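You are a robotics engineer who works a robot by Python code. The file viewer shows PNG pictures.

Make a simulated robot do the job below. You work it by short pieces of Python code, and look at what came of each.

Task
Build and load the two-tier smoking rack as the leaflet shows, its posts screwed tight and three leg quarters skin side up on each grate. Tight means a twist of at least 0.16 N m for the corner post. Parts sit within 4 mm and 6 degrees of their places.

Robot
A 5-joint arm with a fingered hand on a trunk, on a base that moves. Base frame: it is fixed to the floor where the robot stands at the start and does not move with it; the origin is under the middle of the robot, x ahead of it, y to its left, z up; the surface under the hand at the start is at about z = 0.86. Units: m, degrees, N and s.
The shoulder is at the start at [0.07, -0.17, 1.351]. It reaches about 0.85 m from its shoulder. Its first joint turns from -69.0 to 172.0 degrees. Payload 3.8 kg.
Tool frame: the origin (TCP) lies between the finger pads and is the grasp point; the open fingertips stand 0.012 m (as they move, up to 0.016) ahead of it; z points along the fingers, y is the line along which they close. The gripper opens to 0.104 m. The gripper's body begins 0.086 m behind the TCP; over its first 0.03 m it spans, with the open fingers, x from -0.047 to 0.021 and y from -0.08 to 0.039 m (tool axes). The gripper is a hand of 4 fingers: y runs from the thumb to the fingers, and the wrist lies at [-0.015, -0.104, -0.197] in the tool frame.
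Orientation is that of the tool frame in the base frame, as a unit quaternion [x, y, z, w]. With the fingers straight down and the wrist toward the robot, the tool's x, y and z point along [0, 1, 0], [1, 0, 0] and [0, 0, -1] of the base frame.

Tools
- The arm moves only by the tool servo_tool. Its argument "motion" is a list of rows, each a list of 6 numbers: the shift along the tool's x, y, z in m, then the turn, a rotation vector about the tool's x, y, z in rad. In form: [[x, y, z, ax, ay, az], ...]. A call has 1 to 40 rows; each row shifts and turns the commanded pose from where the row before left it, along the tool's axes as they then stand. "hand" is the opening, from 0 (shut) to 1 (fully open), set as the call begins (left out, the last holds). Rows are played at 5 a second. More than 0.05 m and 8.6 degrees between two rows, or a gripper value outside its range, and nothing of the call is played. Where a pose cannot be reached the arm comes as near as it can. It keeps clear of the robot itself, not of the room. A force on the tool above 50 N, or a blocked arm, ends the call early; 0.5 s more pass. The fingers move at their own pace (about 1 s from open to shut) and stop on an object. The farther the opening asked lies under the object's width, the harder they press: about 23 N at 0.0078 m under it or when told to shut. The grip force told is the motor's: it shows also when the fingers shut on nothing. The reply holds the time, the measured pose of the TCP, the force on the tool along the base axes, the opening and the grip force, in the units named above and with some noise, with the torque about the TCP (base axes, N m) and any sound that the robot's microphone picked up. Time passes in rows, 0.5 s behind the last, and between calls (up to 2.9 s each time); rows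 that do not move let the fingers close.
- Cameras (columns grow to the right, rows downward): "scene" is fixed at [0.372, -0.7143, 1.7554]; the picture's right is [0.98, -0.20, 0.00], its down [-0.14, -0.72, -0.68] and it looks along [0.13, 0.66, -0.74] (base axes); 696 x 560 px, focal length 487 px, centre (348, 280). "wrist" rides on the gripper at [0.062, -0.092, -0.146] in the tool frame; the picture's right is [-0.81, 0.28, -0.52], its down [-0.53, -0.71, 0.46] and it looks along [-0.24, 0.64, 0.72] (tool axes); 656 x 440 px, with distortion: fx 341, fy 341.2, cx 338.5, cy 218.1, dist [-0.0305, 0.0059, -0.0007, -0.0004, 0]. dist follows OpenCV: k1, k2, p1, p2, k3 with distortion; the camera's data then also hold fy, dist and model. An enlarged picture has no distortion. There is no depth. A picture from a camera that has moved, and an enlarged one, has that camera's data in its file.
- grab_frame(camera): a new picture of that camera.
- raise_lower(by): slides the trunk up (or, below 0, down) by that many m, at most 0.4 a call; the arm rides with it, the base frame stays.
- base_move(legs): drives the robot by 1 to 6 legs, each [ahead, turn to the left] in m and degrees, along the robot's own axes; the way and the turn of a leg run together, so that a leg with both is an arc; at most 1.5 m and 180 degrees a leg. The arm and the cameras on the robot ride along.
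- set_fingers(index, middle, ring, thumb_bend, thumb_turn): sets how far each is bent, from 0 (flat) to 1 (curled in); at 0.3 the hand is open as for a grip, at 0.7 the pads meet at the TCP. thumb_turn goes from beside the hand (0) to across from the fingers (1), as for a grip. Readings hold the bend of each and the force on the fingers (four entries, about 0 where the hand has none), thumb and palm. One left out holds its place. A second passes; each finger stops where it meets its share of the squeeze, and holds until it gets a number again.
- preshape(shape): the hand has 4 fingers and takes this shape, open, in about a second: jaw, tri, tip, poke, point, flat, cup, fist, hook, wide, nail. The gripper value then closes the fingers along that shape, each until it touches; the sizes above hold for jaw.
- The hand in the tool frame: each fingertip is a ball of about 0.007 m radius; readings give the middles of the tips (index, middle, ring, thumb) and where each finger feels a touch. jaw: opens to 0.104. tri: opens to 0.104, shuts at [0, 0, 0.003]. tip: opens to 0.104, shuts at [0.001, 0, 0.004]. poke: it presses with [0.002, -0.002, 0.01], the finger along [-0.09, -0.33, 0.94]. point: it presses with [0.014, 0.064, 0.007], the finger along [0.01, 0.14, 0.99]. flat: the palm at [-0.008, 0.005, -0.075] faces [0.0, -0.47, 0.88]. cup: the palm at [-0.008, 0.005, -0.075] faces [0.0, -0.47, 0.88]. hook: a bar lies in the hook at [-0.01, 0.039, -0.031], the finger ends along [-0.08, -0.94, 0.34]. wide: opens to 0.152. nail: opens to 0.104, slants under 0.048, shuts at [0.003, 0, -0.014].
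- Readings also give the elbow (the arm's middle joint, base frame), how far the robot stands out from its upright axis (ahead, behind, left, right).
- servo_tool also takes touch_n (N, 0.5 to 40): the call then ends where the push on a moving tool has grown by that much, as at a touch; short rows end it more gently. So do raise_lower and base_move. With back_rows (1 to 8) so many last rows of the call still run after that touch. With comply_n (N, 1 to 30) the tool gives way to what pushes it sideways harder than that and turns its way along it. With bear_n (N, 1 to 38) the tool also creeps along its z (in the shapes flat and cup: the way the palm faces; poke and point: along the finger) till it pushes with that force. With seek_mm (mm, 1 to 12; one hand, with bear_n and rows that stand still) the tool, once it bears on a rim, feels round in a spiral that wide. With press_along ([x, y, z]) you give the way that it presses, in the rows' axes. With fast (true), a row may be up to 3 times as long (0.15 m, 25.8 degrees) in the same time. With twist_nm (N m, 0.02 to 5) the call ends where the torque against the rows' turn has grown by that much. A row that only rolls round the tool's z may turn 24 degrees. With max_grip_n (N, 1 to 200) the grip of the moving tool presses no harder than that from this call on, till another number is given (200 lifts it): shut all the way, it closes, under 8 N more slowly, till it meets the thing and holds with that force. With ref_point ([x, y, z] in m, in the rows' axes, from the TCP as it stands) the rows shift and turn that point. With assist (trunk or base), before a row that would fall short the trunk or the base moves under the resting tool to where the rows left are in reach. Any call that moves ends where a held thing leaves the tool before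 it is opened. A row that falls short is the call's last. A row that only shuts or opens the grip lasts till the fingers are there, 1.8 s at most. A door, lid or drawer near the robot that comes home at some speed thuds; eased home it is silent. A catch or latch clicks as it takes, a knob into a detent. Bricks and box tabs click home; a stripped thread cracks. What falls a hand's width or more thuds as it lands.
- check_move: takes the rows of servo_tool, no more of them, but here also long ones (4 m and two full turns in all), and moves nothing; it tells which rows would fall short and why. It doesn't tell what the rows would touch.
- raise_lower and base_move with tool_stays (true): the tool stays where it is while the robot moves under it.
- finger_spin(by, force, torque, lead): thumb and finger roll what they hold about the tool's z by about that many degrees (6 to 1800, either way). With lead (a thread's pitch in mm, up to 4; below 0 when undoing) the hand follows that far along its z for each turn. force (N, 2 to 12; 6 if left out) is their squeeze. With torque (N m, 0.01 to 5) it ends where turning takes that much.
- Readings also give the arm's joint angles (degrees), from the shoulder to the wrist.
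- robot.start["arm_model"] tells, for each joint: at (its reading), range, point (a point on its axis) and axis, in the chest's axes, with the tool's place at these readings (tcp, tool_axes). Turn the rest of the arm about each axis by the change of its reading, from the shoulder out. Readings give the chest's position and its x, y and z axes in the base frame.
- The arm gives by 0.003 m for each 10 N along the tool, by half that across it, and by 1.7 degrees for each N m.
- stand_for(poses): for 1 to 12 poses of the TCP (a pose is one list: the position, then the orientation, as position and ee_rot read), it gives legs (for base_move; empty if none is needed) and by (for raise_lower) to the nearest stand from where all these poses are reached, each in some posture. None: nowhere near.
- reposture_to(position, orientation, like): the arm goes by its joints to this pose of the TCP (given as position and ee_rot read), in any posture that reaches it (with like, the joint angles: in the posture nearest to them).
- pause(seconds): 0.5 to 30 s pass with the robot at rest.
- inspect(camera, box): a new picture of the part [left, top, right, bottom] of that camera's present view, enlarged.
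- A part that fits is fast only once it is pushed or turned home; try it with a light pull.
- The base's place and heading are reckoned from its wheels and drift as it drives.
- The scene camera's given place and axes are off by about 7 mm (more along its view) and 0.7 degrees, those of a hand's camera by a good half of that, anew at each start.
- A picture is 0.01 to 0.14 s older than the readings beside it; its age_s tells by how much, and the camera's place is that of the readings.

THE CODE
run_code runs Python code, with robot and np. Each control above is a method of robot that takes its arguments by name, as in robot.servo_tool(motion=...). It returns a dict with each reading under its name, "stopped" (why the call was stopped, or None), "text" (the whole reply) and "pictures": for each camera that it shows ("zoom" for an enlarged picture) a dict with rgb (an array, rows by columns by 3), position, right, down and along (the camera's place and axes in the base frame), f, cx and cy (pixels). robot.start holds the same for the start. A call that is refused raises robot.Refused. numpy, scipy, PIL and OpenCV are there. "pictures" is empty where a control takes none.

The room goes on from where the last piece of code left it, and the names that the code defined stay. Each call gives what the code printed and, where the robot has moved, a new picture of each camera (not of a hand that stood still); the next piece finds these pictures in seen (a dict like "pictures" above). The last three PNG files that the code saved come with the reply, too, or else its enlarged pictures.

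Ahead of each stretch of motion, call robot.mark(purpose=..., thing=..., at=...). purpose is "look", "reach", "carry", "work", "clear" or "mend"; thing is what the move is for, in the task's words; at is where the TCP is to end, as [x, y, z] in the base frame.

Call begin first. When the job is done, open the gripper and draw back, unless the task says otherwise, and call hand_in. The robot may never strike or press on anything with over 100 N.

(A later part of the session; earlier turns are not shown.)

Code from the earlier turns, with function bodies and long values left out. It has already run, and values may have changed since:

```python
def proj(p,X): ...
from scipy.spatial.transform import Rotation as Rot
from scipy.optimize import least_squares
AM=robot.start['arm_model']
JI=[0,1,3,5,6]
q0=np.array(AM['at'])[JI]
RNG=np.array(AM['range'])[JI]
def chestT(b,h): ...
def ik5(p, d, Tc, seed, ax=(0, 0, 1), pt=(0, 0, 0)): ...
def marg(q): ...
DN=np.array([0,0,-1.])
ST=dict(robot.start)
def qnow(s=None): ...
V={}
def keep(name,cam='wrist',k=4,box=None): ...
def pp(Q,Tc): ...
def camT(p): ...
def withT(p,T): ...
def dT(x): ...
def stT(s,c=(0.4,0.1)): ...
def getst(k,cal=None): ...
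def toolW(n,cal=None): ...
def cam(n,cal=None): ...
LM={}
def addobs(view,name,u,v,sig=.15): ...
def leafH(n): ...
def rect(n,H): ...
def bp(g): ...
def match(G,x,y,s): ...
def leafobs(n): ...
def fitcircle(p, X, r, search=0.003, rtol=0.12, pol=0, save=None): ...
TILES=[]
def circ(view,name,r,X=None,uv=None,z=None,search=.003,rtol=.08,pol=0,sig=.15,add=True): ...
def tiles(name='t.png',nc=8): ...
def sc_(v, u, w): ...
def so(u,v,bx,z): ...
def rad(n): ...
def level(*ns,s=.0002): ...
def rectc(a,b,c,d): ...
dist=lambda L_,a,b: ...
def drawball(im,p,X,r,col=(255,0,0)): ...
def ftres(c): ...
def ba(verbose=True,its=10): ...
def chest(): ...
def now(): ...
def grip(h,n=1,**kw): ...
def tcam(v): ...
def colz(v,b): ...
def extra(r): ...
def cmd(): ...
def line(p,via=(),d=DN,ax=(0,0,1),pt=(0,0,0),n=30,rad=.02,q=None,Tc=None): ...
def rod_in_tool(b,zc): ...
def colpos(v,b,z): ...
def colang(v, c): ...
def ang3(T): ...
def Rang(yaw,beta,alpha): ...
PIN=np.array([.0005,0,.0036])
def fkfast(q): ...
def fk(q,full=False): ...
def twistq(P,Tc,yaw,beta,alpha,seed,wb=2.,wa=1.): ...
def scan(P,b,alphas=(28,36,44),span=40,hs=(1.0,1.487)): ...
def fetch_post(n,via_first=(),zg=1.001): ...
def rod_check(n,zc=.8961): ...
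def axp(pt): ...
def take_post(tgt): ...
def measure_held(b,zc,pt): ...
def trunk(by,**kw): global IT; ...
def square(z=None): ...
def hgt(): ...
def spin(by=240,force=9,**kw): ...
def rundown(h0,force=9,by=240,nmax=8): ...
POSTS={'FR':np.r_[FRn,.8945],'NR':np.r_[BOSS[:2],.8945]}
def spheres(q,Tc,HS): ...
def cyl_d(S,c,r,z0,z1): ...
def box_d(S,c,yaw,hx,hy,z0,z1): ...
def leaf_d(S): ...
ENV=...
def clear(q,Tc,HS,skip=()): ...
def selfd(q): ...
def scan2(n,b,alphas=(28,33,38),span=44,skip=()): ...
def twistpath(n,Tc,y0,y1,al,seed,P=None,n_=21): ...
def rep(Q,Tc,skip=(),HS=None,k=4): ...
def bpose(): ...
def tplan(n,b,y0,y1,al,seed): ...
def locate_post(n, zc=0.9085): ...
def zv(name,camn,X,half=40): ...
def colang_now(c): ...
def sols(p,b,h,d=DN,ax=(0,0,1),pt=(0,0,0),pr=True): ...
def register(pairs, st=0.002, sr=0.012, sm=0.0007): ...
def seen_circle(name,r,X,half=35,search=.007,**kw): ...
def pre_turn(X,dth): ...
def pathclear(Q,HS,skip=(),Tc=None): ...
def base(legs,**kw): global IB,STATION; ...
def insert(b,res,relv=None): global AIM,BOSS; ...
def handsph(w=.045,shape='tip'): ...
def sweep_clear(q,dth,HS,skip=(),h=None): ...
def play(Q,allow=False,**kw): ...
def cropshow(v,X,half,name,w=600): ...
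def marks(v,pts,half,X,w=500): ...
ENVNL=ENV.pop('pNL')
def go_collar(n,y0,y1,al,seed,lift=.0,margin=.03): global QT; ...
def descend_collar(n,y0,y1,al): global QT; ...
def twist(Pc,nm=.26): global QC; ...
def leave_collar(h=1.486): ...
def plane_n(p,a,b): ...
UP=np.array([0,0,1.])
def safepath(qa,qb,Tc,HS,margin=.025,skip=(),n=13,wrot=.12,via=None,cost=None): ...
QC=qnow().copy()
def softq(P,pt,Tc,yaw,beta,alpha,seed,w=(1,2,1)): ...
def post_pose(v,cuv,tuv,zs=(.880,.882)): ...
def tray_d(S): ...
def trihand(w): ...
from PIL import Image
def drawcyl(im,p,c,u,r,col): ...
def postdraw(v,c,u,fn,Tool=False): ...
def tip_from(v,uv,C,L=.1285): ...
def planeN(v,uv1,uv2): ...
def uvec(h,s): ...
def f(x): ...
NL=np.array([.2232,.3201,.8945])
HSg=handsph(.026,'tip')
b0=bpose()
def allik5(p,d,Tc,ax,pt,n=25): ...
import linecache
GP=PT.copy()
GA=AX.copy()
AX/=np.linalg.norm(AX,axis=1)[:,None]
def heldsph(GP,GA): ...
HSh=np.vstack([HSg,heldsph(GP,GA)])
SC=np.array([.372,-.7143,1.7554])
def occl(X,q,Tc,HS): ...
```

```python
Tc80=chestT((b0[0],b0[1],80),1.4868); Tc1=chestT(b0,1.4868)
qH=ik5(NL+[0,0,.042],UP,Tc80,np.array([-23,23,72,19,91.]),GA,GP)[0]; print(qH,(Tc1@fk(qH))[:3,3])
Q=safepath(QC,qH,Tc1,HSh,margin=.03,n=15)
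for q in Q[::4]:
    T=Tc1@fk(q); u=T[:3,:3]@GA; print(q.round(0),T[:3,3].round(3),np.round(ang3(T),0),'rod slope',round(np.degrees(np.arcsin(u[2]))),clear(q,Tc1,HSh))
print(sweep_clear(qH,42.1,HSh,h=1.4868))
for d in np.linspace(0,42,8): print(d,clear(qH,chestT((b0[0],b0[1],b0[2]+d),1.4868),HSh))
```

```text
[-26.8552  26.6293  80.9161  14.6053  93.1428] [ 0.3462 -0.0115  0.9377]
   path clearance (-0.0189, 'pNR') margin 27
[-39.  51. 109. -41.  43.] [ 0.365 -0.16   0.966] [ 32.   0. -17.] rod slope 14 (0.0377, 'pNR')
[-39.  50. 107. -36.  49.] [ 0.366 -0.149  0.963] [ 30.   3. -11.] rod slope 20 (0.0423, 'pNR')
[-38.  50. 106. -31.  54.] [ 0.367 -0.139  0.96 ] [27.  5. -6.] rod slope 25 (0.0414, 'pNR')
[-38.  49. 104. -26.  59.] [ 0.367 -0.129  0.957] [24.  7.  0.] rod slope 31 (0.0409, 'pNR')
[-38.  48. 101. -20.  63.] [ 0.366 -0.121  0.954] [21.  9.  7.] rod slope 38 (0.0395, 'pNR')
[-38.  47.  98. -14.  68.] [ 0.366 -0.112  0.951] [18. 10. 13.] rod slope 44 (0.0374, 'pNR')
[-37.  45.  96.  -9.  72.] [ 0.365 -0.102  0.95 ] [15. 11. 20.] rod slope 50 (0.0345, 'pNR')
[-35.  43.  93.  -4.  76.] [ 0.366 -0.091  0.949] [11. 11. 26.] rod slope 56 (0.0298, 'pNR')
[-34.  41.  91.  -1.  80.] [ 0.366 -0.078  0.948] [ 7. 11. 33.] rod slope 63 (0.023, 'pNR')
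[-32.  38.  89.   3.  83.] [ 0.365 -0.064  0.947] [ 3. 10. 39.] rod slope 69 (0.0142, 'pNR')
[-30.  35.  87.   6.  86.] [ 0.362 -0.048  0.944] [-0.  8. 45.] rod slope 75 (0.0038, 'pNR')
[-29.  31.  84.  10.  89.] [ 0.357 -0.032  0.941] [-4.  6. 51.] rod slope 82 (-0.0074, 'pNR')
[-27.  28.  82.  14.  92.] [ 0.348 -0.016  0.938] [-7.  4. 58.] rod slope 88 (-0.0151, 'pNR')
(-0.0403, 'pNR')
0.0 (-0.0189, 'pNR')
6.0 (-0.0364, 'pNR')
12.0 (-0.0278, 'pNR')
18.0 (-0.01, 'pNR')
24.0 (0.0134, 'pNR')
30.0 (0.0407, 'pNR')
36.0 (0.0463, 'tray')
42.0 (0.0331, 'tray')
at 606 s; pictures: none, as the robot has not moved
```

```python
for z in(1.0,1.02,1.04):
    qH=ik5(np.r_[NL[:2],z],UP,Tc80,np.array([-23,23,72,19,91.]),GA,GP)[0]; print(z,qH,sweep_clear(qH,42.1,HSh,h=1.4868),np.round(ang3(Tc80@fk(qH))))
qH=ik5(np.r_[NL[:2],1.035],UP,Tc80,np.array([-23,23,72,19,91.]),GA,GP)[0]
Q=safepath(QC,qH,Tc1,HSh,margin=.03,n=15)
for q in Q[::4]:
    T=Tc1@fk(q); u=T[:3,:3]@GA; print(q.round(0),T[:3,3].round(3),np.round(ang3(T),0),'rod slope',round(np.degrees(np.arcsin(u[2]))),clear(q,Tc1,HSh))
print([clear(QC,chestT(b0,h),HSh) for h in(1.43,1.45,1.47)])
```

```text
1.0 [-33.1665  36.7368  94.7171   8.9646 100.2723] (-0.0125, 'pNR') [41.  3. 59.]
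1.02 [-34.8878  41.0014  97.9234   8.5561 103.0653] (0.0078, 'pNR') [44.  3. 59.]
1.04 [-36.4907  45.9254 100.4417   9.1416 106.1129] (0.0293, 'pNR') [47.  3. 59.]
   path clearance (0.0296, 'pNR') margin 25
[-39.  51. 109. -41.  43.] [ 0.365 -0.16   0.966] [ 32.   0. -17.] rod slope 14 (0.0377, 'pNR')
[-39.  52. 109. -37.  49.] [ 0.365 -0.147  0.97 ] [ 30.   3. -11.] rod slope 19 (0.0448, 'pNR')
[-40.  53. 109. -33.  56.] [ 0.364 -0.133  0.974] [28.  5. -6.] rod slope 25 (0.0447, 'pNR')
[-41.  54. 109. -29.  61.] [ 0.363 -0.12   0.979] [26.  7. -0.] rod slope 31 (0.0394, 'pNR')
[-41.  54. 108. -25.  67.] [ 0.362 -0.108  0.984] [24.  8.  6.] rod slope 37 (0.0354, 'pNR')
[-41.  54. 108. -21.  73.] [ 0.361 -0.095  0.989] [22.  9. 12.] rod slope 43 (0.0326, 'pNR')
[-41.  54. 107. -16.  78.] [ 0.361 -0.083  0.995] [19.  9. 18.] rod slope 49 (0.031, 'pNR')
[-40.  54. 106. -12.  83.] [ 0.36  -0.071  1.001] [17.  9. 25.] rod slope 55 (0.0302, 'pNR')
[-40.  53. 105.  -8.  88.] [ 0.358 -0.059  1.008] [14.  9. 31.] rod slope 62 (0.03, 'pNR')
[-39.  52. 104.  -4.  92.] [ 0.356 -0.047  1.014] [12.  8. 38.] rod slope 68 (0.0302, 'pNR')
[-38.  50. 103.   0.  96.] [ 0.353 -0.036  1.021] [ 9.  7. 44.] rod slope 75 (0.0309, 'pNR')
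[-37.  48. 101.   4. 100.] [ 0.351 -0.025  1.027] [ 7.  6. 51.] rod slope 81 (0.0322, 'pNR')
[-36.  45. 100.   8. 104.] [ 0.348 -0.014  1.034] [ 5.  4. 58.] rod slope 88 (0.0315, 'pNR')
[(0.0148, 'pNR'), (0.0198, 'pNR'), (0.0315, 'pNR')]
at 606 s; pictures: none, as the robot has not moved
```

```python
robot.mark(purpose='mend',thing='corner post',at=[.348,-.012,1.035])
trunk(1.4868-chest()[2,3]); print(ST['fingertips'],ST['finger forces'])
assert ST['width']>.017
Q[0]=QC
play(Q,step=.015,ang=4.5); print(ST['fingertips'],ST['finger forces'])
keep('wg3','wrist',2); Image.fromarray(np.hstack([V['wg2']['rgb'][:700,200:800],V['wg3']['rgb'][:700,200:800]])).save('a.png')
```

```text
t 607.3 stop None p [0.3626, -0.1676, 0.9648] yaw 31.4 zax [ 0.15  -0.241 -0.959] F [0.5, 0.0, -0.8] Tq [-0.04, 0.01, -0.01] w 0.02 g 22.8 q [-38.8, 51.0, 0.0, 108.8, 0.0, -40.4, 43.3] chest [-0.1411, -0.0006, 1.4863]
   trunk ['touch: [[0.0, 0.0127, 0.0042], -, -, [0.0011, -0.0156, 0.0043]]']
[[-0.0005, 0.0162, 0.0041], [-0.0092, -0.0033, -0.0592], [-0.0243, -0.0048, -0.0661], [0.0011, -0.0192, 0.0027]] [22.0, 0.0, 0.1, 0.0, 21.4, 0.1]
t 611.7 stop None p [0.3458, -0.0187, 1.0375] yaw 3.6 zax [-0.025  0.861 -0.509] F [-0.1, 0.8, -0.7] Tq [-0.03, 0.0, 0.01] w 0.02 g 23.6 q [-36.2, 45.0, 0.0, 99.9, 0.0, 9.3, 105.6] chest [-0.1399, -0.0007, 1.4852]
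   rows 19 now [ 0.3468 -0.0111  1.0367] err [-0.9 -0.   0.7 -4.8 -3.5  3.9] ['touch: [[-0.0005, 0.0125, 0.0046], -, -, [-0.0011, -0.0153, 0.0025]]']
[[-0.0005, 0.0162, 0.0041], [-0.0092, -0.0033, -0.0592], [-0.0243, -0.0048, -0.0661], [-0.0002, -0.0191, 0.0021]] [22.1, 0.0, 0.0, 0.1, 21.9, 0.1]
at 612 s; pictures: scene, wrist, a.png
```

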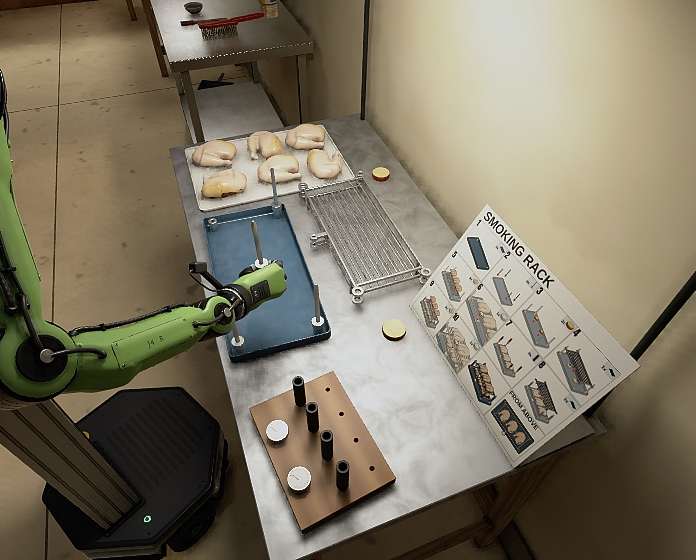

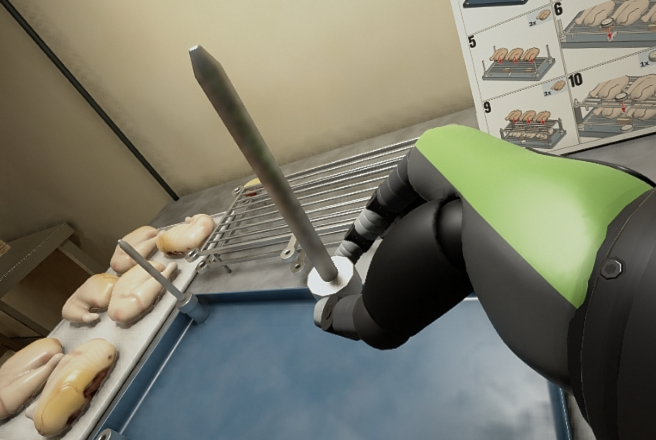

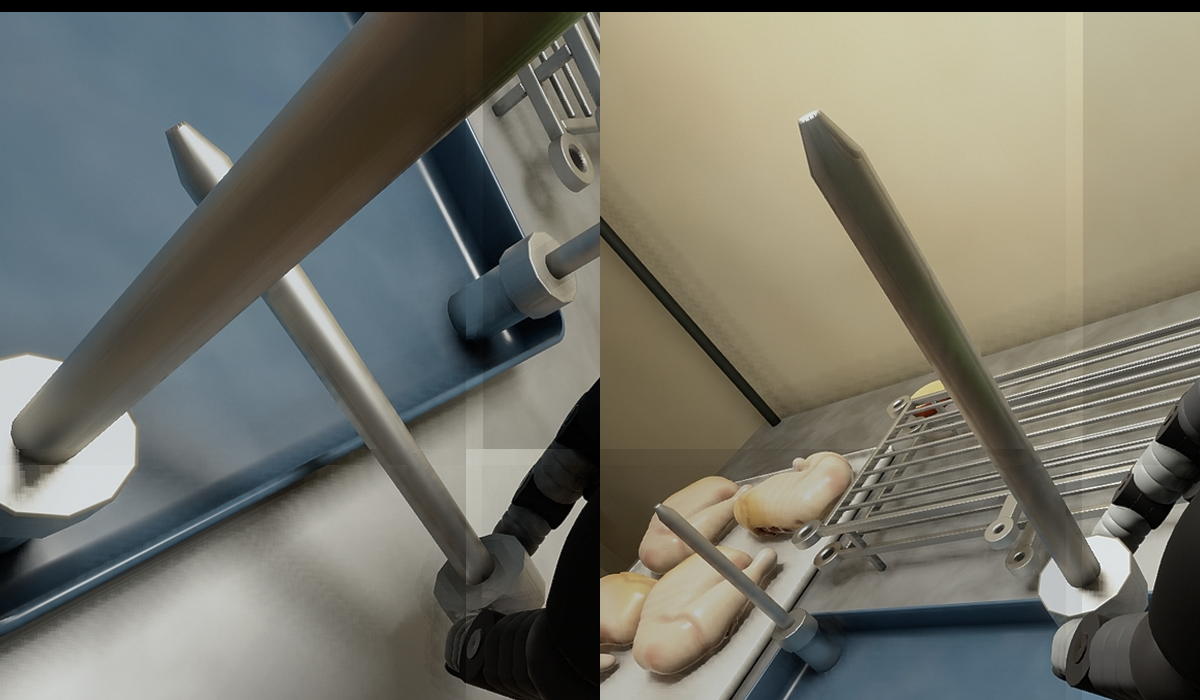

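```python
C1=(now()@np.r_[GP,1])[:3]
zv('s11','scene',C1+[0,0,.06]); Image.fromarray(V['s11']['rgb']).save('b.png')
zv('wt','wrist',C1,45); Image.fromarray(V['wt']['rgb']).save('a.png')
keep('w14','wrist',4,[150,120,450,320]); Image.fromarray(V['w14']['rgb']).save('c.png')
```

```text
at 612 s; pictures: b.png, a.png, c.png
```

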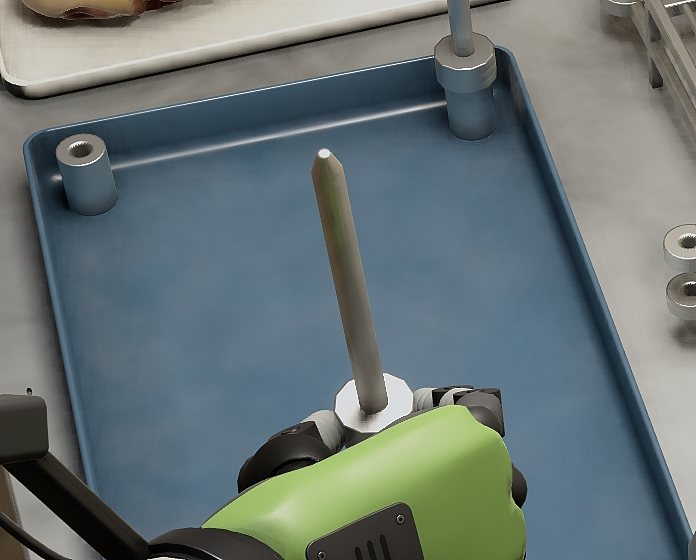

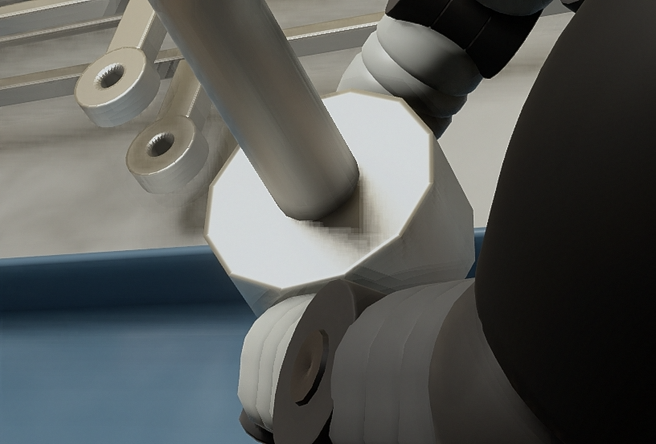

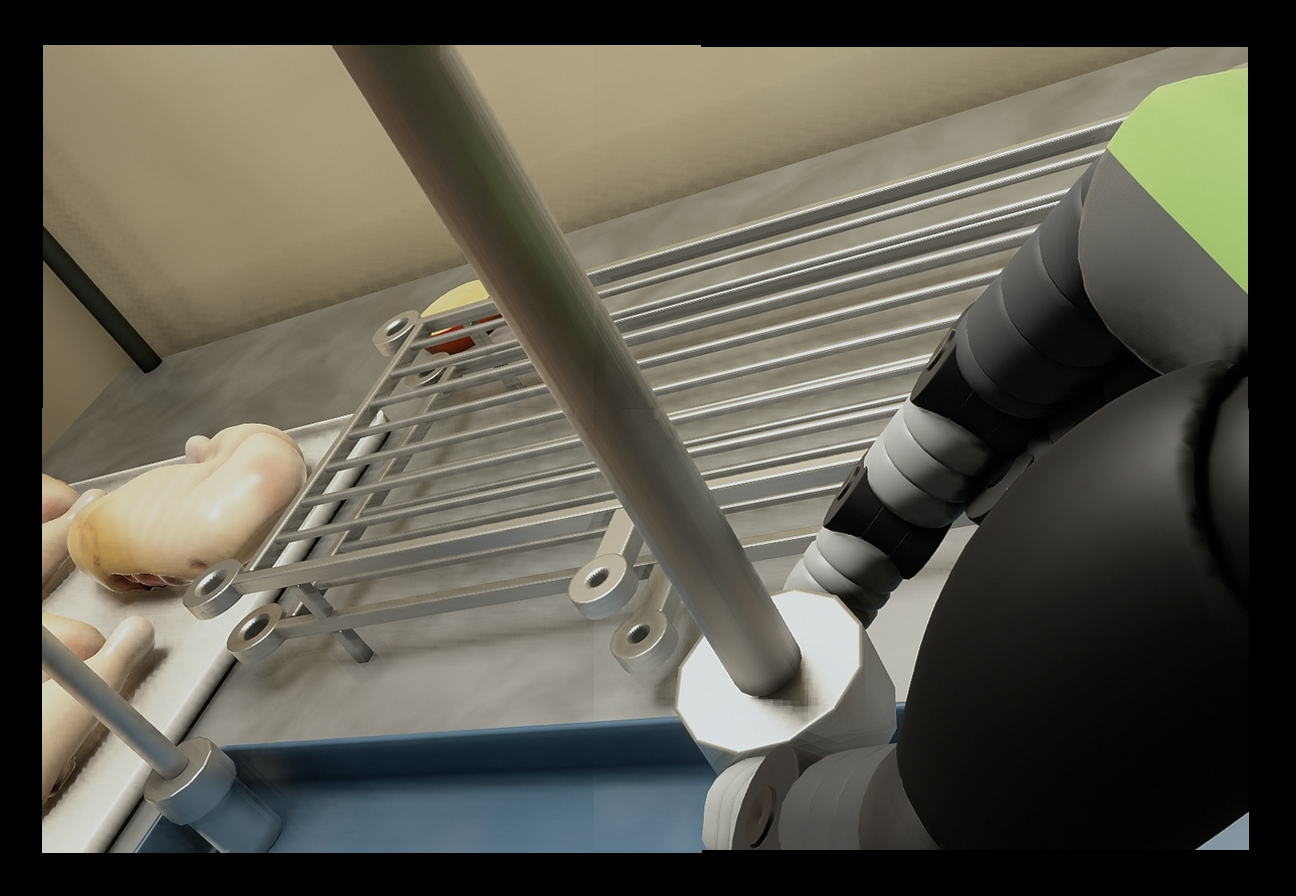

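```python
def fitpost(obs,C,u0):
    def f(x):
        c=x[:3]; u=u0+np.array([x[3],x[4],0]); u=u/np.linalg.norm(u); r=[]
        for v,s_,uv in obs: r+=list(proj(cam(v),c+u*(x[5] if s_=='tip' else .007))[0]-uv)
        return np.array(r+[(x[5]-.128)*1000])
    s=least_squares(f,np.r_[C,0,0,.128]); u=u0+np.r_[s.x[3:5],0]; u/=np.linalg.norm(u); print(s.x,s.fun.round(1)); Tw=toolW(obs[0][0])
    return (np.linalg.inv(Tw)@np.r_[s.x[:3],1])[:3],Tw[:3,:3].T@u
gp,ga=fitpost([('wt','top',(322,190)),('wg3','tip',(408,117)),('s11','tip',(324,153)),('s11','top',(374,403))],C1,UP); print(gp,ga,GP,GA,np.degrees(np.arccos(ga@GA)))
robot.mark(purpose='mend',thing='corner post',at=[.222,.318,1.035])
base([[0,(80-bpose()[2])/1.019]]); print(ST['fingertips'],ST['finger forces'])
```

```text
[ 0.3453 -0.0065  1.0336 -0.0204 -0.0746  0.1294] [ 0.3 -0.1  2.8  0.3 -3.5 -4.1 -0.7 -1.   1.4]
[-0.0008 -0.001   0.0056] [ 0.8216  0.0321 -0.5692] [ 0.0014 -0.0022  0.0044] [ 0.858   0.058  -0.5104] 4.231914668897353
t 614.1 stop None p [0.2428, 0.2997, 1.0363] yaw 44.2 zax [-0.579  0.636 -0.51 ] F [-0.7, -0.2, -1.5] Tq [0.03, -0.01, 0.02] w 0.02 g 23.0 q [-36.3, 45.1, 0.0, 99.9, 0.0, 9.4, 105.7] chest [-0.1394, -0.001, 1.4852]
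   base [-0.1399 -0.0013 79.0097] ['touch: [[0.0001, 0.0131, 0.004], -, -, [-0.0006, -0.0143, 0.0029]]']
[[-0.0005, 0.0162, 0.0041], [-0.0092, -0.0033, -0.0592], [-0.0243, -0.0048, -0.0661], [-0.0002, -0.0191, 0.0021]] [22.0, 0.0, 0.1, 0.1, 21.8, 0.0]
at 614 s; pictures: scene, wrist
```

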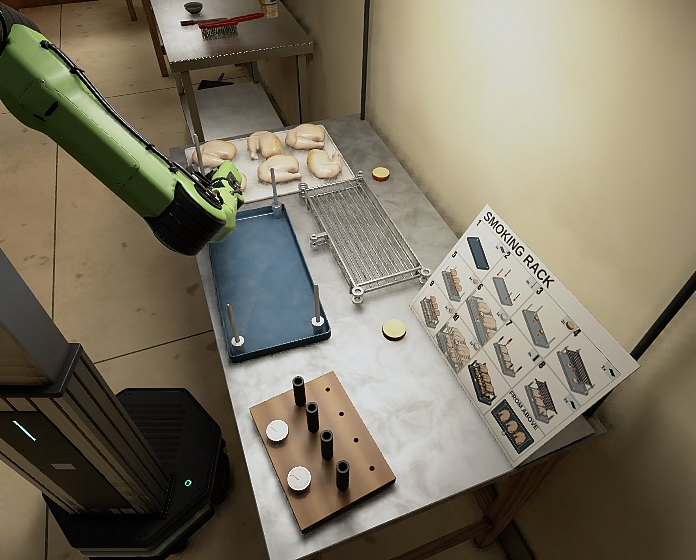

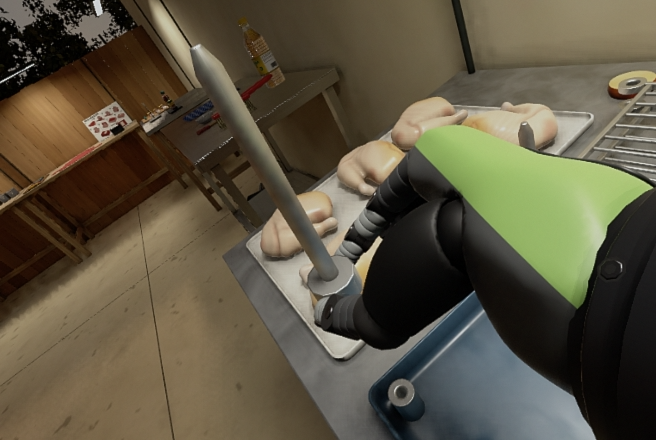

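```python
TILES.clear(); print([ (k,LM[k]) for k in LM if k[0] in 'bB'])
cw=seen_circle('boss',.0107,POSTS['NL'],half=30,search=.012); print(cw,POSTS['NL']); tiles()
Image.fromarray(V['wt']['rgb']).save('a.png')
C1=(now()@np.r_[gp,1])[:3]; zv('s11','scene',C1+[0,0,.05]); Image.fromarray(V['s11']['rgb']).save('b.png')
print(proj(cam('s11'),np.array([C1+now()[:3,:3]@ga*s for s in(.007,.129)])))
```

```text
[('B_', array([0.398 , 0.3406, 0.8945]))]
[0.2231 0.3205 0.8946] [0.2233 0.3201 0.8946]
[[370.674  373.4735]
 [315.3699 118.1501]]
at 614 s; pictures: t.png, a.png, b.png
```

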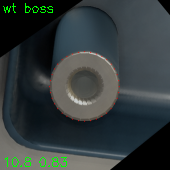

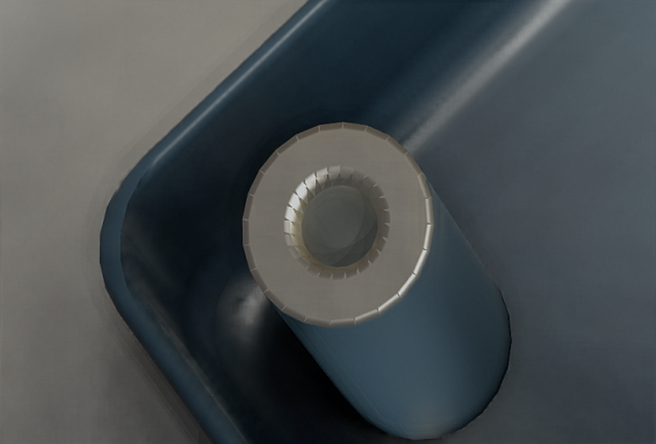

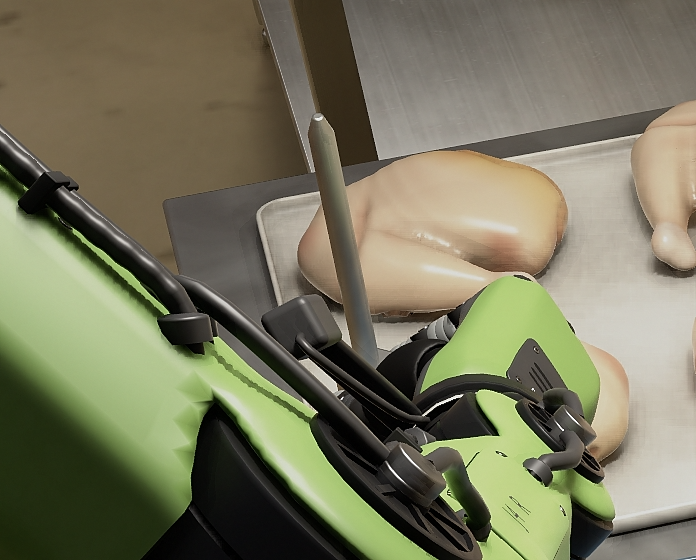

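```python
gp=np.array([-.0004,-.0012,.005]); NLp=POSTS['NL'].copy()
Q=line(np.r_[NLp[:2],.922],via=[np.r_[NLp[:2],.99]],d=UP,ax=ga,pt=gp); print(pathclear(Q,np.vstack([HSg,heldsph(gp,ga)])),Q[-1])
robot.mark(purpose='mend',thing='corner post',at=[.223,.32,.922])
play(Q,step=.02,ang=4,free=False)
C1=(now()@np.r_[gp,1])[:3]; u=now()[:3,:3]@ga; print(C1,u)
zv('s11','scene',C1+[0,0,.05]); p=cam('s11'); im=p['rgb'].copy()
for z in(.8945,C1[2]+.007,C1[2]+.129): drawcyl(im,p,np.r_[NLp[:2],z],np.array([1e-6,0,1]),{0:.0107}.get(round(z-.8945,4),.0133 if z<1 else .002),(0,255,0))
Image.fromarray(im).save('b.png')
zv('wt','wrist',C1,70); p=cam('wt'); im=p['rgb'].copy()
for z in(.8945,.866): drawcyl(im,p,np.r_[NLp[:2],z],np.array([1e-6,0,1]),.0107,(0,255,0))
drawcyl(im,p,C1+u*.007,u,.0133,(255,0,0)); Image.fromarray(im).save('a.png')
```

```text
(0.0209, 'tray') [-26.2013  24.7604  83.1955   7.2168  90.5147]
t 616.4 stop None p [0.2356, 0.3047, 0.9261] yaw 30.9 zax [-0.404  0.714 -0.572] F [0.6, -0.3, -1.6] Tq [-0.04, 0.03, 0.0] w 0.0198 g 22.9 q [-26.5, 24.9, 0.0, 83.3, 0.0, 7.4, 90.4] chest [-0.1396, -0.0005, 1.4852]
   rows 7 now [0.2262 0.3153 0.9249] err [ 1.2  1.3  1.3 -1.6  2.7  3.1] ['touch: [[-0.0003, 0.0121, 0.0044], -, -, [0.0011, -0.0156, 0.0031]]']
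[0.2232 0.318  0.9217] [-0.0029  0.0015  1.    ]
at 616 s; pictures: scene, wrist, b.png, a.png
```

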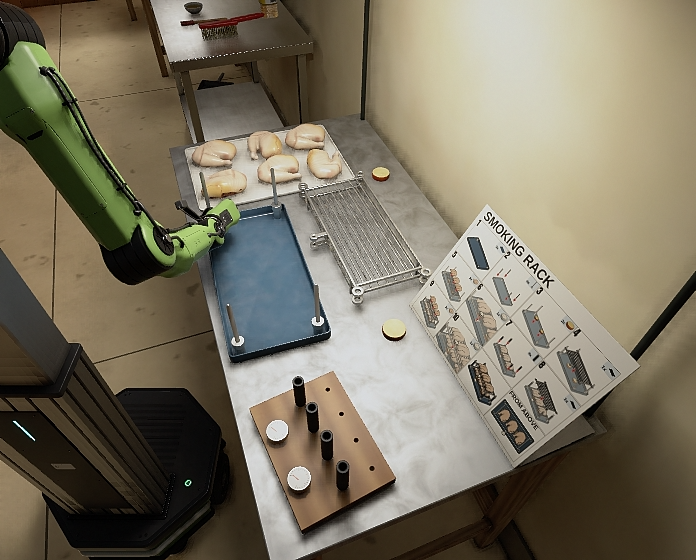

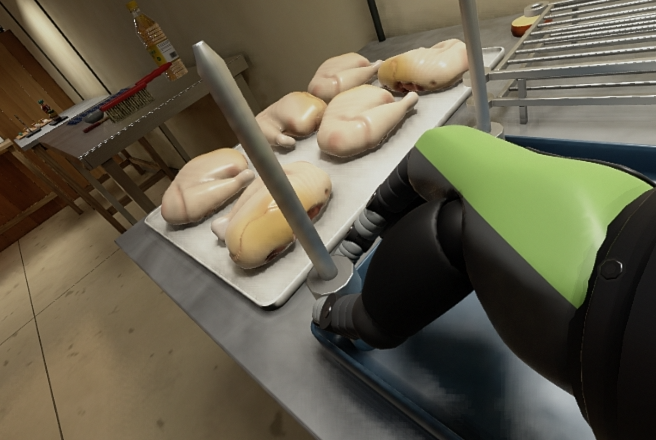

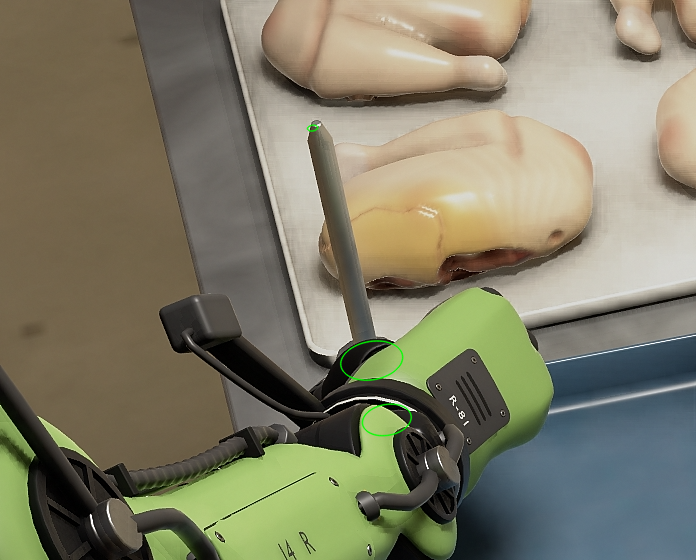

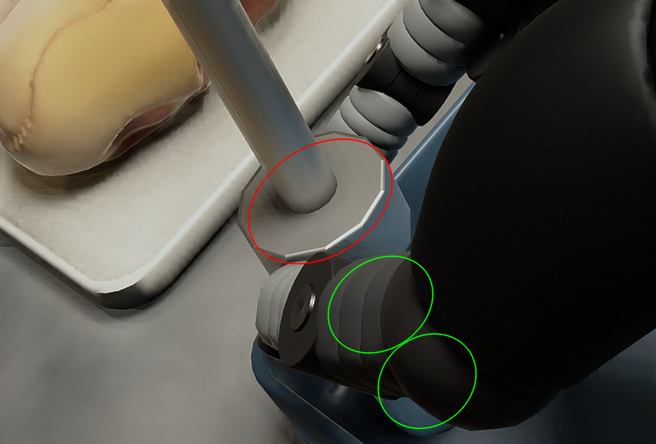

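```python
TILES.clear()
zv('wt2','wrist',np.r_[NLp[:2],.868],37); p=cam('wt2'); im=np.clip((p['rgb']/255.)**.55*255,0,255).astype(np.uint8)
drawcyl(im,p,np.r_[NLp[:2],.865],np.array([1e-6,0,1]),.0107,(0,255,0)); Image.fromarray(im).save('a.png')
zv('wt3','wrist',C1+u*.125,37); p=cam('wt3'); im=p['rgb'].copy(); drawcyl(im,p,C1+u*.129,u+1e-6,.002,(0,255,0)); Image.fromarray(im).save('b.png')
zv('wt','wrist',C1+u*.007,37); c=circ('wt','held',.0133,X=C1+u*.007,add=False,search=.004); print(c,C1+u*.007,proj(cam('wt'),c)); tiles()
```

```text
[0.2232 0.3207 0.9287] [0.2232 0.318  0.9287] [[323.6618 213.9756]]
at 616 s; pictures: a.png, b.png, t.png
```

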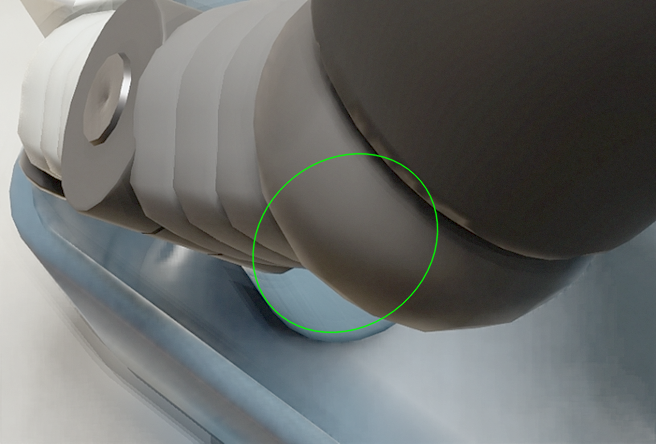

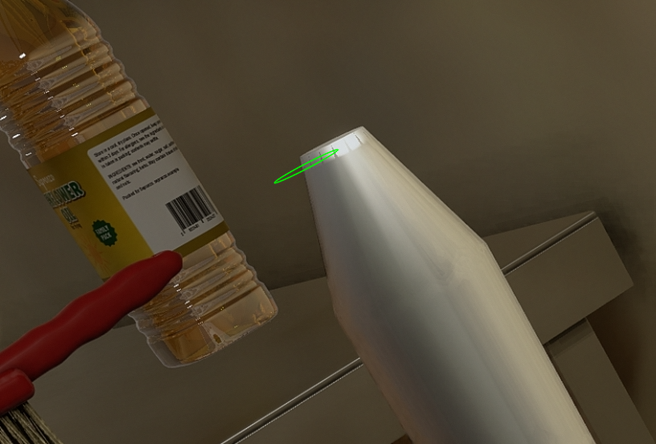

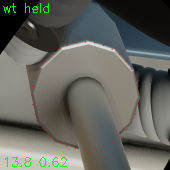

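```python
gp=np.array([.0006,-.0014,.0052])
robot.mark(purpose='mend',thing='corner post',at=[.223,.32,.908])
Q=line(np.r_[.2233,.3206,.9045],via=[np.r_[.2233,.3206,.917]],d=UP,ax=ga,pt=gp,rad=.002)
r=play(Q,step=.003,ease=False,touch_n=3,free=False)
C1=(now()@np.r_[gp,1])[:3]; u=now()[:3,:3]@ga; print(C1,u,(cmd()@np.r_[gp,1])[:3])
def lookpost():
    zv('s11','scene',np.r_[NLp[:2],.96]); p=cam('s11'); im=p['rgb'].copy()
    for z,r_ in((.8945,.0107),(.9135,.0133),(1.035,.002)): drawcyl(im,p,np.r_[NLp[:2],z],np.array([1e-6,0,1]),r_,(0,255,0))
    Image.fromarray(im).save('b.png')
    zv('wt','wrist',np.r_[NLp[:2],.905],70); p=cam('wt'); im=np.clip((p['rgb']/255.)**.7*255,0,255).astype(np.uint8)
    for z,r_ in((.864,.0107),(.9135,.0133)): drawcyl(im,p,np.r_[NLp[:2],z],np.array([1e-6,0,1]),r_,(0,255,0))
    Image.fromarray(im).save('a.png')
lookpost()
```

```text
t 618.7 stop stopped in row 7: the force on the tool changed by as much as was asked; the commanded pose now lies on the row's line, as far along as the tool got p [0.2346, 0.3072, 0.907] yaw 29.8 zax [-0.392  0.723 -0.568] F [-0.3, 0.4, -3.2] Tq [-0.03, 0.04, 0.05] w 0.0196 g 22.6 q [-24.3, 22.9, 0.0, 78.5, 0.0, 9.9, 88.9] chest [-0.1397, -0.0007, 1.4861]
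   rows 7 now [0.2262 0.317  0.908 ] err [-0.9  0.7  0.6 -1.1  1.1  3.1] ['touch: [[0.0003, 0.0123, 0.004], -, -, [-0.0002, -0.0138, 0.0032]]', "stopped in row 7: the force on the tool changed by as much as was asked; the commanded pose now lies on the row's line, as far along as the tool got"]
[0.2226 0.3202 0.9055] [-0.0022 -0.      1.    ] [0.2233 0.3204 0.9056]
at 619 s; pictures: scene, wrist, b.png, a.png
```

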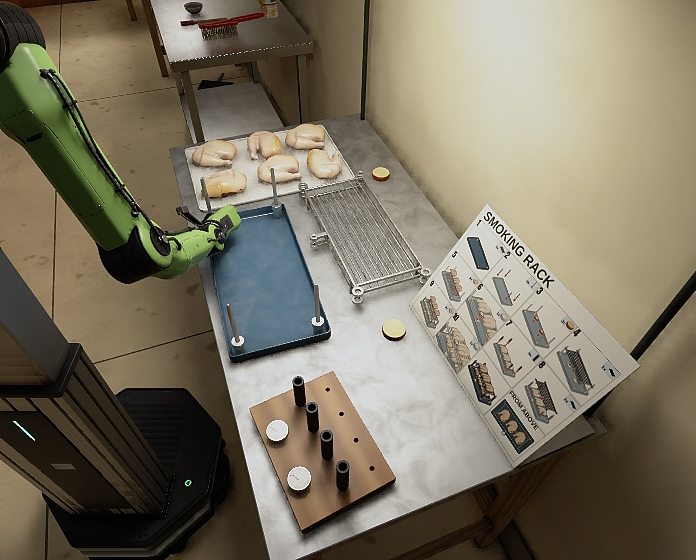

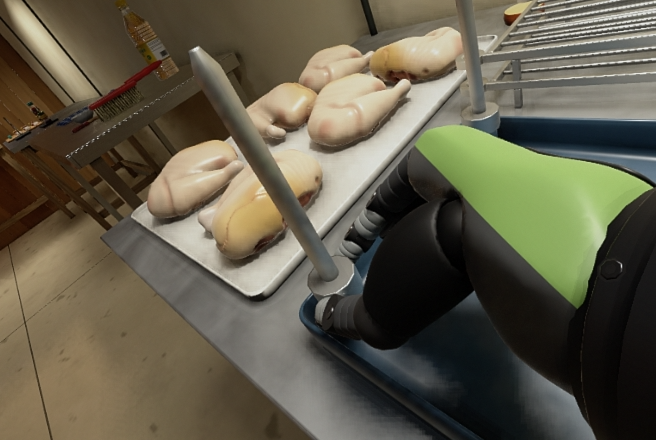

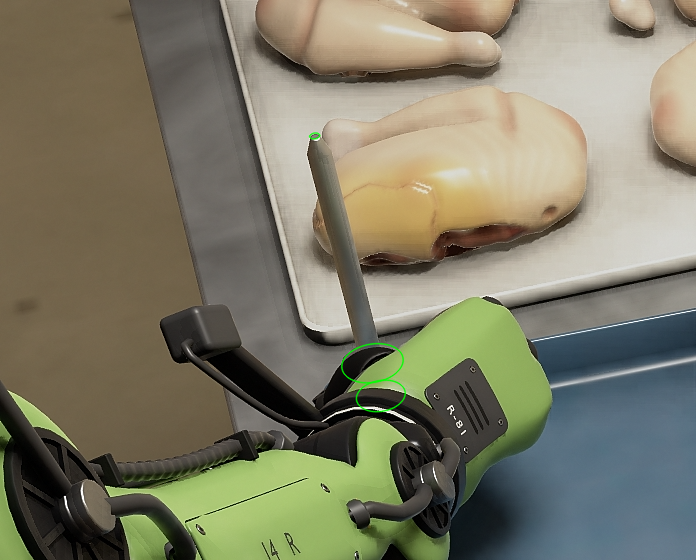

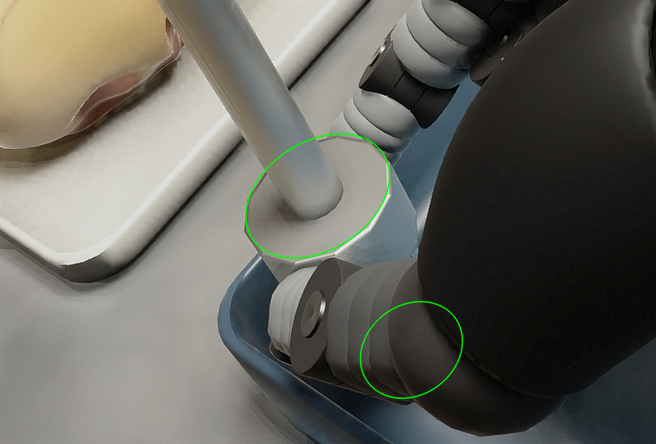

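```python
robot.mark(purpose='mend',thing='corner post',at=now()[:3,3].tolist())
QC=qnow().copy()
grip(.42,2); lookpost()
ENV['pNL']=ENVNL; Tc=chest()
T=cmd(); P=(T@np.r_[gp,1])[:3]; hd=T[:3,2].copy(); hd[2]=0; hd/=np.linalg.norm(hd)
Qa=line(P-hd*.04+[0,0,.025],d=UP,ax=ga,pt=gp,n=10)
qS=ik5(np.r_[NLp[:2],1.06],DN,Tc,np.array([-18,26,122,-73,44.]))[0]
HS30t=handsph(.044,'tip')
Qb=safepath(Qa[-1],qS,Tc,HS30t,margin=.025,n=15)
rep(Qa,Tc,k=3); rep(Qb,Tc,k=6)
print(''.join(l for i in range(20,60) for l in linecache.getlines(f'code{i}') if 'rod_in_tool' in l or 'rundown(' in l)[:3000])
```

```text
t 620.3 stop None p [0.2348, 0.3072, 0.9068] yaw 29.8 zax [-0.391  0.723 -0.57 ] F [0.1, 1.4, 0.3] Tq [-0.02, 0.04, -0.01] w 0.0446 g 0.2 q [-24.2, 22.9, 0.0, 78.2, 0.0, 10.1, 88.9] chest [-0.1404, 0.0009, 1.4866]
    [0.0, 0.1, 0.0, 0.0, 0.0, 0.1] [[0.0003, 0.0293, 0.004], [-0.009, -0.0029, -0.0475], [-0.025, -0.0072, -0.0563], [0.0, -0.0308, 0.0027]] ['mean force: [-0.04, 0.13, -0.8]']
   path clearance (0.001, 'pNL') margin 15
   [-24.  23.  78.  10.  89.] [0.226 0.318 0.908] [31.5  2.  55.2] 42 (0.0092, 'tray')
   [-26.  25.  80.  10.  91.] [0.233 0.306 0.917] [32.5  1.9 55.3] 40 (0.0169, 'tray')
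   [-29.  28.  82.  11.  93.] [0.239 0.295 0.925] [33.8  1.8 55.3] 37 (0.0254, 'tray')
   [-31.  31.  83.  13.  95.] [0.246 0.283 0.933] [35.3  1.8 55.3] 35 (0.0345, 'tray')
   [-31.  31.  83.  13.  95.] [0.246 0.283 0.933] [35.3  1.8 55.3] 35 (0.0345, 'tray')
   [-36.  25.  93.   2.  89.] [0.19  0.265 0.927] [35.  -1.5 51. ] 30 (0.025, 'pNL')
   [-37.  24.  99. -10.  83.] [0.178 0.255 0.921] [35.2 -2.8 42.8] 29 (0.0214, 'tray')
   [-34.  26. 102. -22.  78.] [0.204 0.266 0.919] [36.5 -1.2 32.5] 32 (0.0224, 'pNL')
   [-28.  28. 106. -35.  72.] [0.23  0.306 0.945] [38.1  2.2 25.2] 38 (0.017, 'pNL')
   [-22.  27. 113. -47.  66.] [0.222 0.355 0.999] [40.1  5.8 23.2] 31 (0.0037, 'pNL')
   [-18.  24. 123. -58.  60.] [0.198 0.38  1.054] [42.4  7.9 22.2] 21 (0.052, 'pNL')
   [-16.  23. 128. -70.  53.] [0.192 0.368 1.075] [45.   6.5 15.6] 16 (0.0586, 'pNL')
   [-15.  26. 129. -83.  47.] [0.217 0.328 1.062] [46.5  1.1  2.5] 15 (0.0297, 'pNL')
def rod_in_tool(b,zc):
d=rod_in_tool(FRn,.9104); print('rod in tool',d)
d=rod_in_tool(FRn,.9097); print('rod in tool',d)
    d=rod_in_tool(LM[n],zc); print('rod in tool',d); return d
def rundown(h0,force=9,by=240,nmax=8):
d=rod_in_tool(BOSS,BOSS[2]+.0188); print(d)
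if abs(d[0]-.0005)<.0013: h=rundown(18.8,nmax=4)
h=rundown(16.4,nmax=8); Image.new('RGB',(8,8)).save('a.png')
at 620 s; pictures: scene, wrist, b.png, a.png
```

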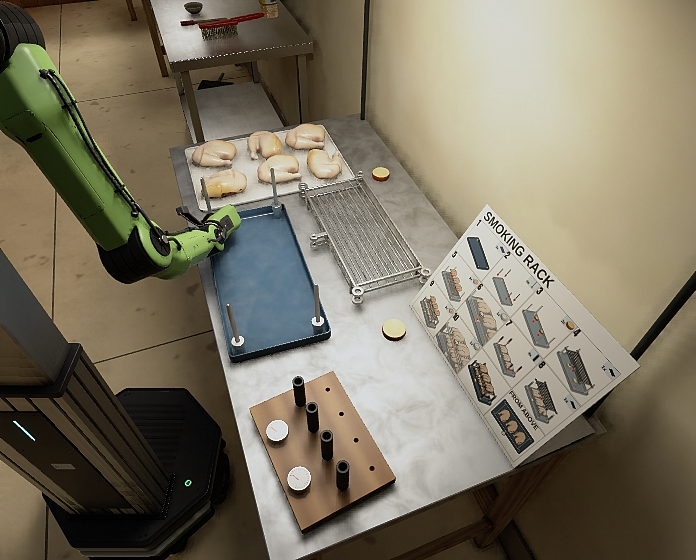

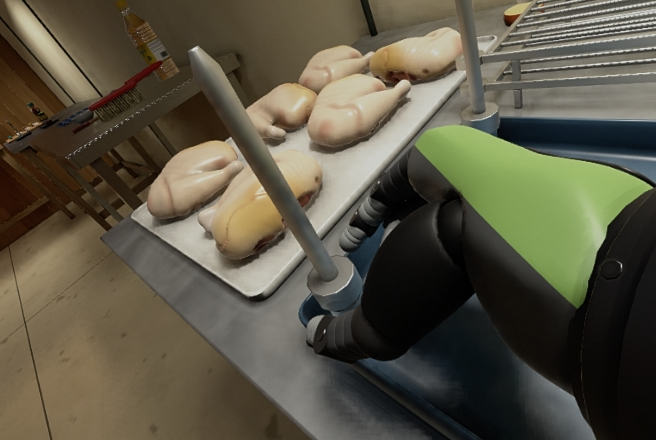

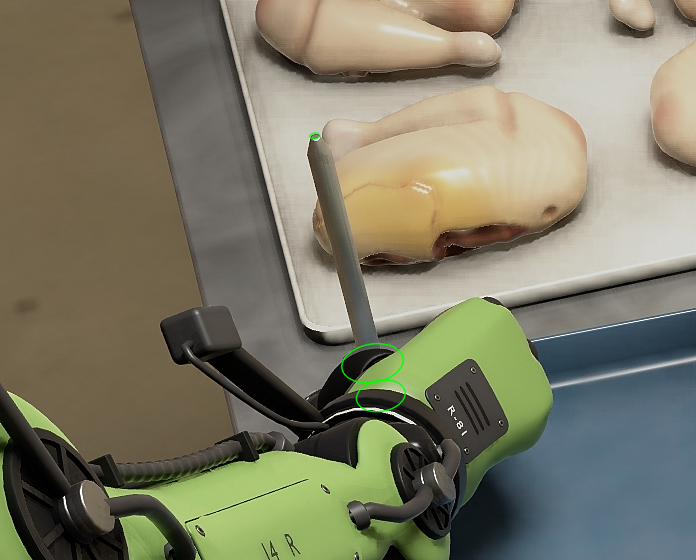

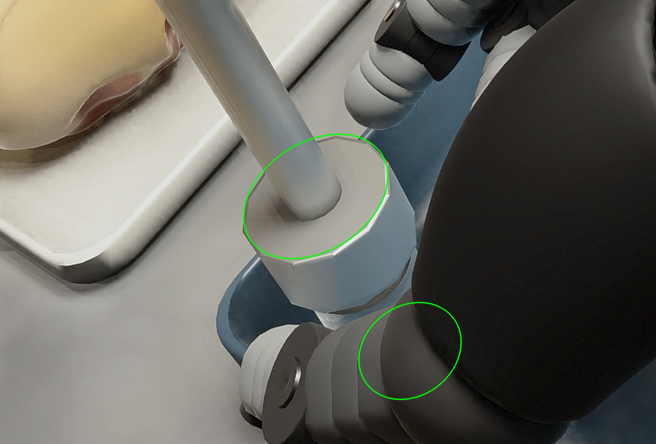

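```python
def thru(keys,Tc,q,n=40):
    # keys: list of (point, tool-z direction); smooth spline through them, solved with ik5 for the pinch point
    from scipy.interpolate import CubicSpline
    P=np.array([k[0] for k in keys]); D=np.array([k[1] for k in keys]); s=np.r_[0,np.cumsum(np.linalg.norm(np.diff(P,axis=0),axis=1)+.1*np.linalg.norm(np.diff(D,axis=0),axis=1))]
    cp,cd=CubicSpline(s,P,bc_type='natural'),CubicSpline(s,D,bc_type='natural'); Q=[q]
    for t in np.linspace(0,s[-1],n)[1:]:
        d=cd(t); q,e=ik5(cp(t),d/np.linalg.norm(d),Tc,q,(0,0,1),PIN); assert e<1e-4,(t,e); Q.append(q)
    return np.array(Q)
T=cmd(); P=(T@np.r_[PIN,1])[:3]; z0=T[:3,2]
qS=ik5(np.r_[NLp[:2],1.0124],DN,Tc,qS,pt=PIN)[0]; Ts=Tc@fk(qS); xs=Ts[:3,0]; print(qS,xs,hd)
def zd(a,h): return np.sin(np.radians(a))*h+np.cos(np.radians(a))*DN
E=np.r_[NLp[:2],1.0124]
keys=[(P,z0),(P-hd*.028+[0,0,.018],zd(52,hd)),(np.r_[NLp[:2],.975]-(hd+xs)*.027,zd(30,hd)),(E-xs*.04+[0,0,.002],zd(8,xs)),(E-xs*.015+[0,0,.002],DN),(E,DN)]
Q=thru(keys,Tc,QC)
for q in Q[::3]: print(q.round(0),(Tc@fk(q))[:3,3].round(3),np.round(ang3(Tc@fk(q))),clear(q,Tc,HS30t,('pNL',)),round(float(ENVNL(spheres(q,Tc,HS30t)).min()),4))
```

```text
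[-17.4362  25.0209 121.6494 -73.3162  42.0751] [-0.7786  0.6276 -0.    ] [-0.5025  0.8646  0.    ]
Traceback (most recent call last):
  File "code130", line 14, in <module>
    Q=thru(keys,Tc,QC)
  File "code130", line 7, in thru
    d=cd(t); q,e=ik5(cp(t),d/np.linalg.norm(d),Tc,q,(0,0,1),PIN); assert e<1e-4,(t,e); Q.append(q)
                                                                         ^^^^^^
AssertionError: (np.float64(0.15885060163738296), np.float64(0.0013691274215415303))
at 620 s; pictures: none, as the robot has not moved
```

```python
def thru(keys,Tc,qa,qb,pt=PIN,n=40,w=(1,1,1)):
    # keys: points of the path; joints run from qa to qb, bent as little as needed to follow them
    from scipy.interpolate import CubicSpline
    P=np.array(keys); s=np.r_[0,np.cumsum(np.linalg.norm(np.diff(P,axis=0),axis=1))]; s/=s[-1]; cp=CubicSpline(s,P,bc_type='natural'); Q=[qa]
    for t in np.linspace(0,1,n)[1:]:
        m=np.clip((t-w[0])/(w[1]-w[0]),0,1) if len(w)==2 else t; m=m*m*(3-2*m); qr=qa+(qb-qa)*m; Rr=(Tc@fk(qr))[:3,:3]
        def f(q):
            T=Tc@fk(q); return np.r_[(T[:3,:3]@pt+T[:3,3]-cp(t))*2e4,np.degrees(Rot.from_matrix(Rr.T@T[:3,:3]).as_rotvec())]
        Q.append(least_squares(f,Q[-1],method='lm').x)
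    return np.array(Q)
Q=thru([k[0] for k in keys],Tc,QC,qS,w=(.08,.9))
for q in Q[::3]: print(q.round(0),(Tc@fk(q))[:3,3].round(3),np.round(ang3(Tc@fk(q))),clear(q,Tc,HS30t,('pNL',)),round(float(ENVNL(spheres(q,Tc,HS30t)).min()),4))
```

```text
[-24.  23.  78.  10.  89.] [0.226 0.318 0.908] [32.  2. 55.] (0.0091, 'tray') 0.0151
[-26.  25.  80.  10.  91.] [0.232 0.307 0.915] [32.  2. 55.] (0.0153, 'tray') 0.0185
[-28.  27.  83.   9.  92.] [0.237 0.298 0.922] [33.  1. 54.] (0.0228, 'tray') 0.0242
[-31.  30.  87.   4.  92.] [0.243 0.29  0.931] [35.  2. 50.] (0.0317, 'tray') 0.0306
[-33.  34.  93.  -4.  91.] [0.248 0.284 0.941] [37.  2. 44.] (0.0426, 'tray') 0.0369
[-35.  37. 100. -14.  88.] [0.253 0.28  0.953] [39.  2. 37.] (0.0549, 'tray') 0.0421
[-36.  40. 107. -25.  85.] [0.257 0.278 0.967] [40.  3. 29.] (0.0685, 'tray') 0.0458
[-35.  41. 112. -36.  80.] [0.26  0.279 0.982] [43.  4. 22.] (0.0833, 'tray') 0.0477
[-33.  41. 117. -46.  73.] [0.261 0.282 0.997] [45.  5. 14.] (0.0866, 'pFL') 0.0472
[-30.  39. 121. -56.  65.] [0.26  0.287 1.01 ] [47.  5.  8.] (0.0886, 'pFL') 0.0428
[-25.  35. 123. -65.  56.] [0.255 0.295 1.018] [49.  4.  2.] (0.0939, 'pFL') 0.0355
[-21.  31. 123. -70.  48.] [0.245 0.303 1.02 ] [50.  2. -1.] (0.1002, 'pFL') 0.0264
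[-19.  28. 122. -72.  44.] [0.234 0.312 1.018] [51.  1. -1.] (0.1072, 'pFL') 0.0189
[-17.  25. 122. -73.  42.] [0.224 0.32  1.016] [51. -0.  0.] (0.113, 'meat') 0.0154
at 620 s; pictures: none, as the robot has not moved
```

```python
robot.mark(purpose='reach',thing='corner post',at=[.224,.32,1.016])
play(Q,step=.02,ang=6,hand=.35,free=False)
BOSS=POSTS['NL'].copy()
d=rod_in_tool(BOSS,BOSS[2]+.019); print('rod in tool',d,now()[:3,3],cmd()[:3,3]); print(hgt())
zv('wt3','wrist',np.r_[BOSS[:2],1.015],50); Image.fromarray(V['wt3']['rgb']).save('a.png'); Image.fromarray(V['s8']['rgb']).save('b.png')
```

```text
t 623.9 stop None p [0.2321, 0.3088, 1.0159] yaw 49.5 zax [-0.002  0.001 -1.   ] F [0.7, -0.2, -1.1] Tq [-0.03, -0.02, 0.0] w 0.0379 g 0.1 q [-17.5, 24.9, 0.0, 121.4, 0.0, -72.9, 42.1] chest [-0.1405, 0.0011, 1.4866]
   rows 14 now [0.2231 0.3204 1.0147] err [-0.8 -0.1 -1.3  0.3 -3.   0.2] []
rod in tool [0.     0.0008 0.0036] [0.2231 0.3204 1.0147] [0.2236 0.3201 1.0161]
(19.0, 0.4, 2.0)
at 624 s; pictures: scene, wrist, a.png, b.png
```

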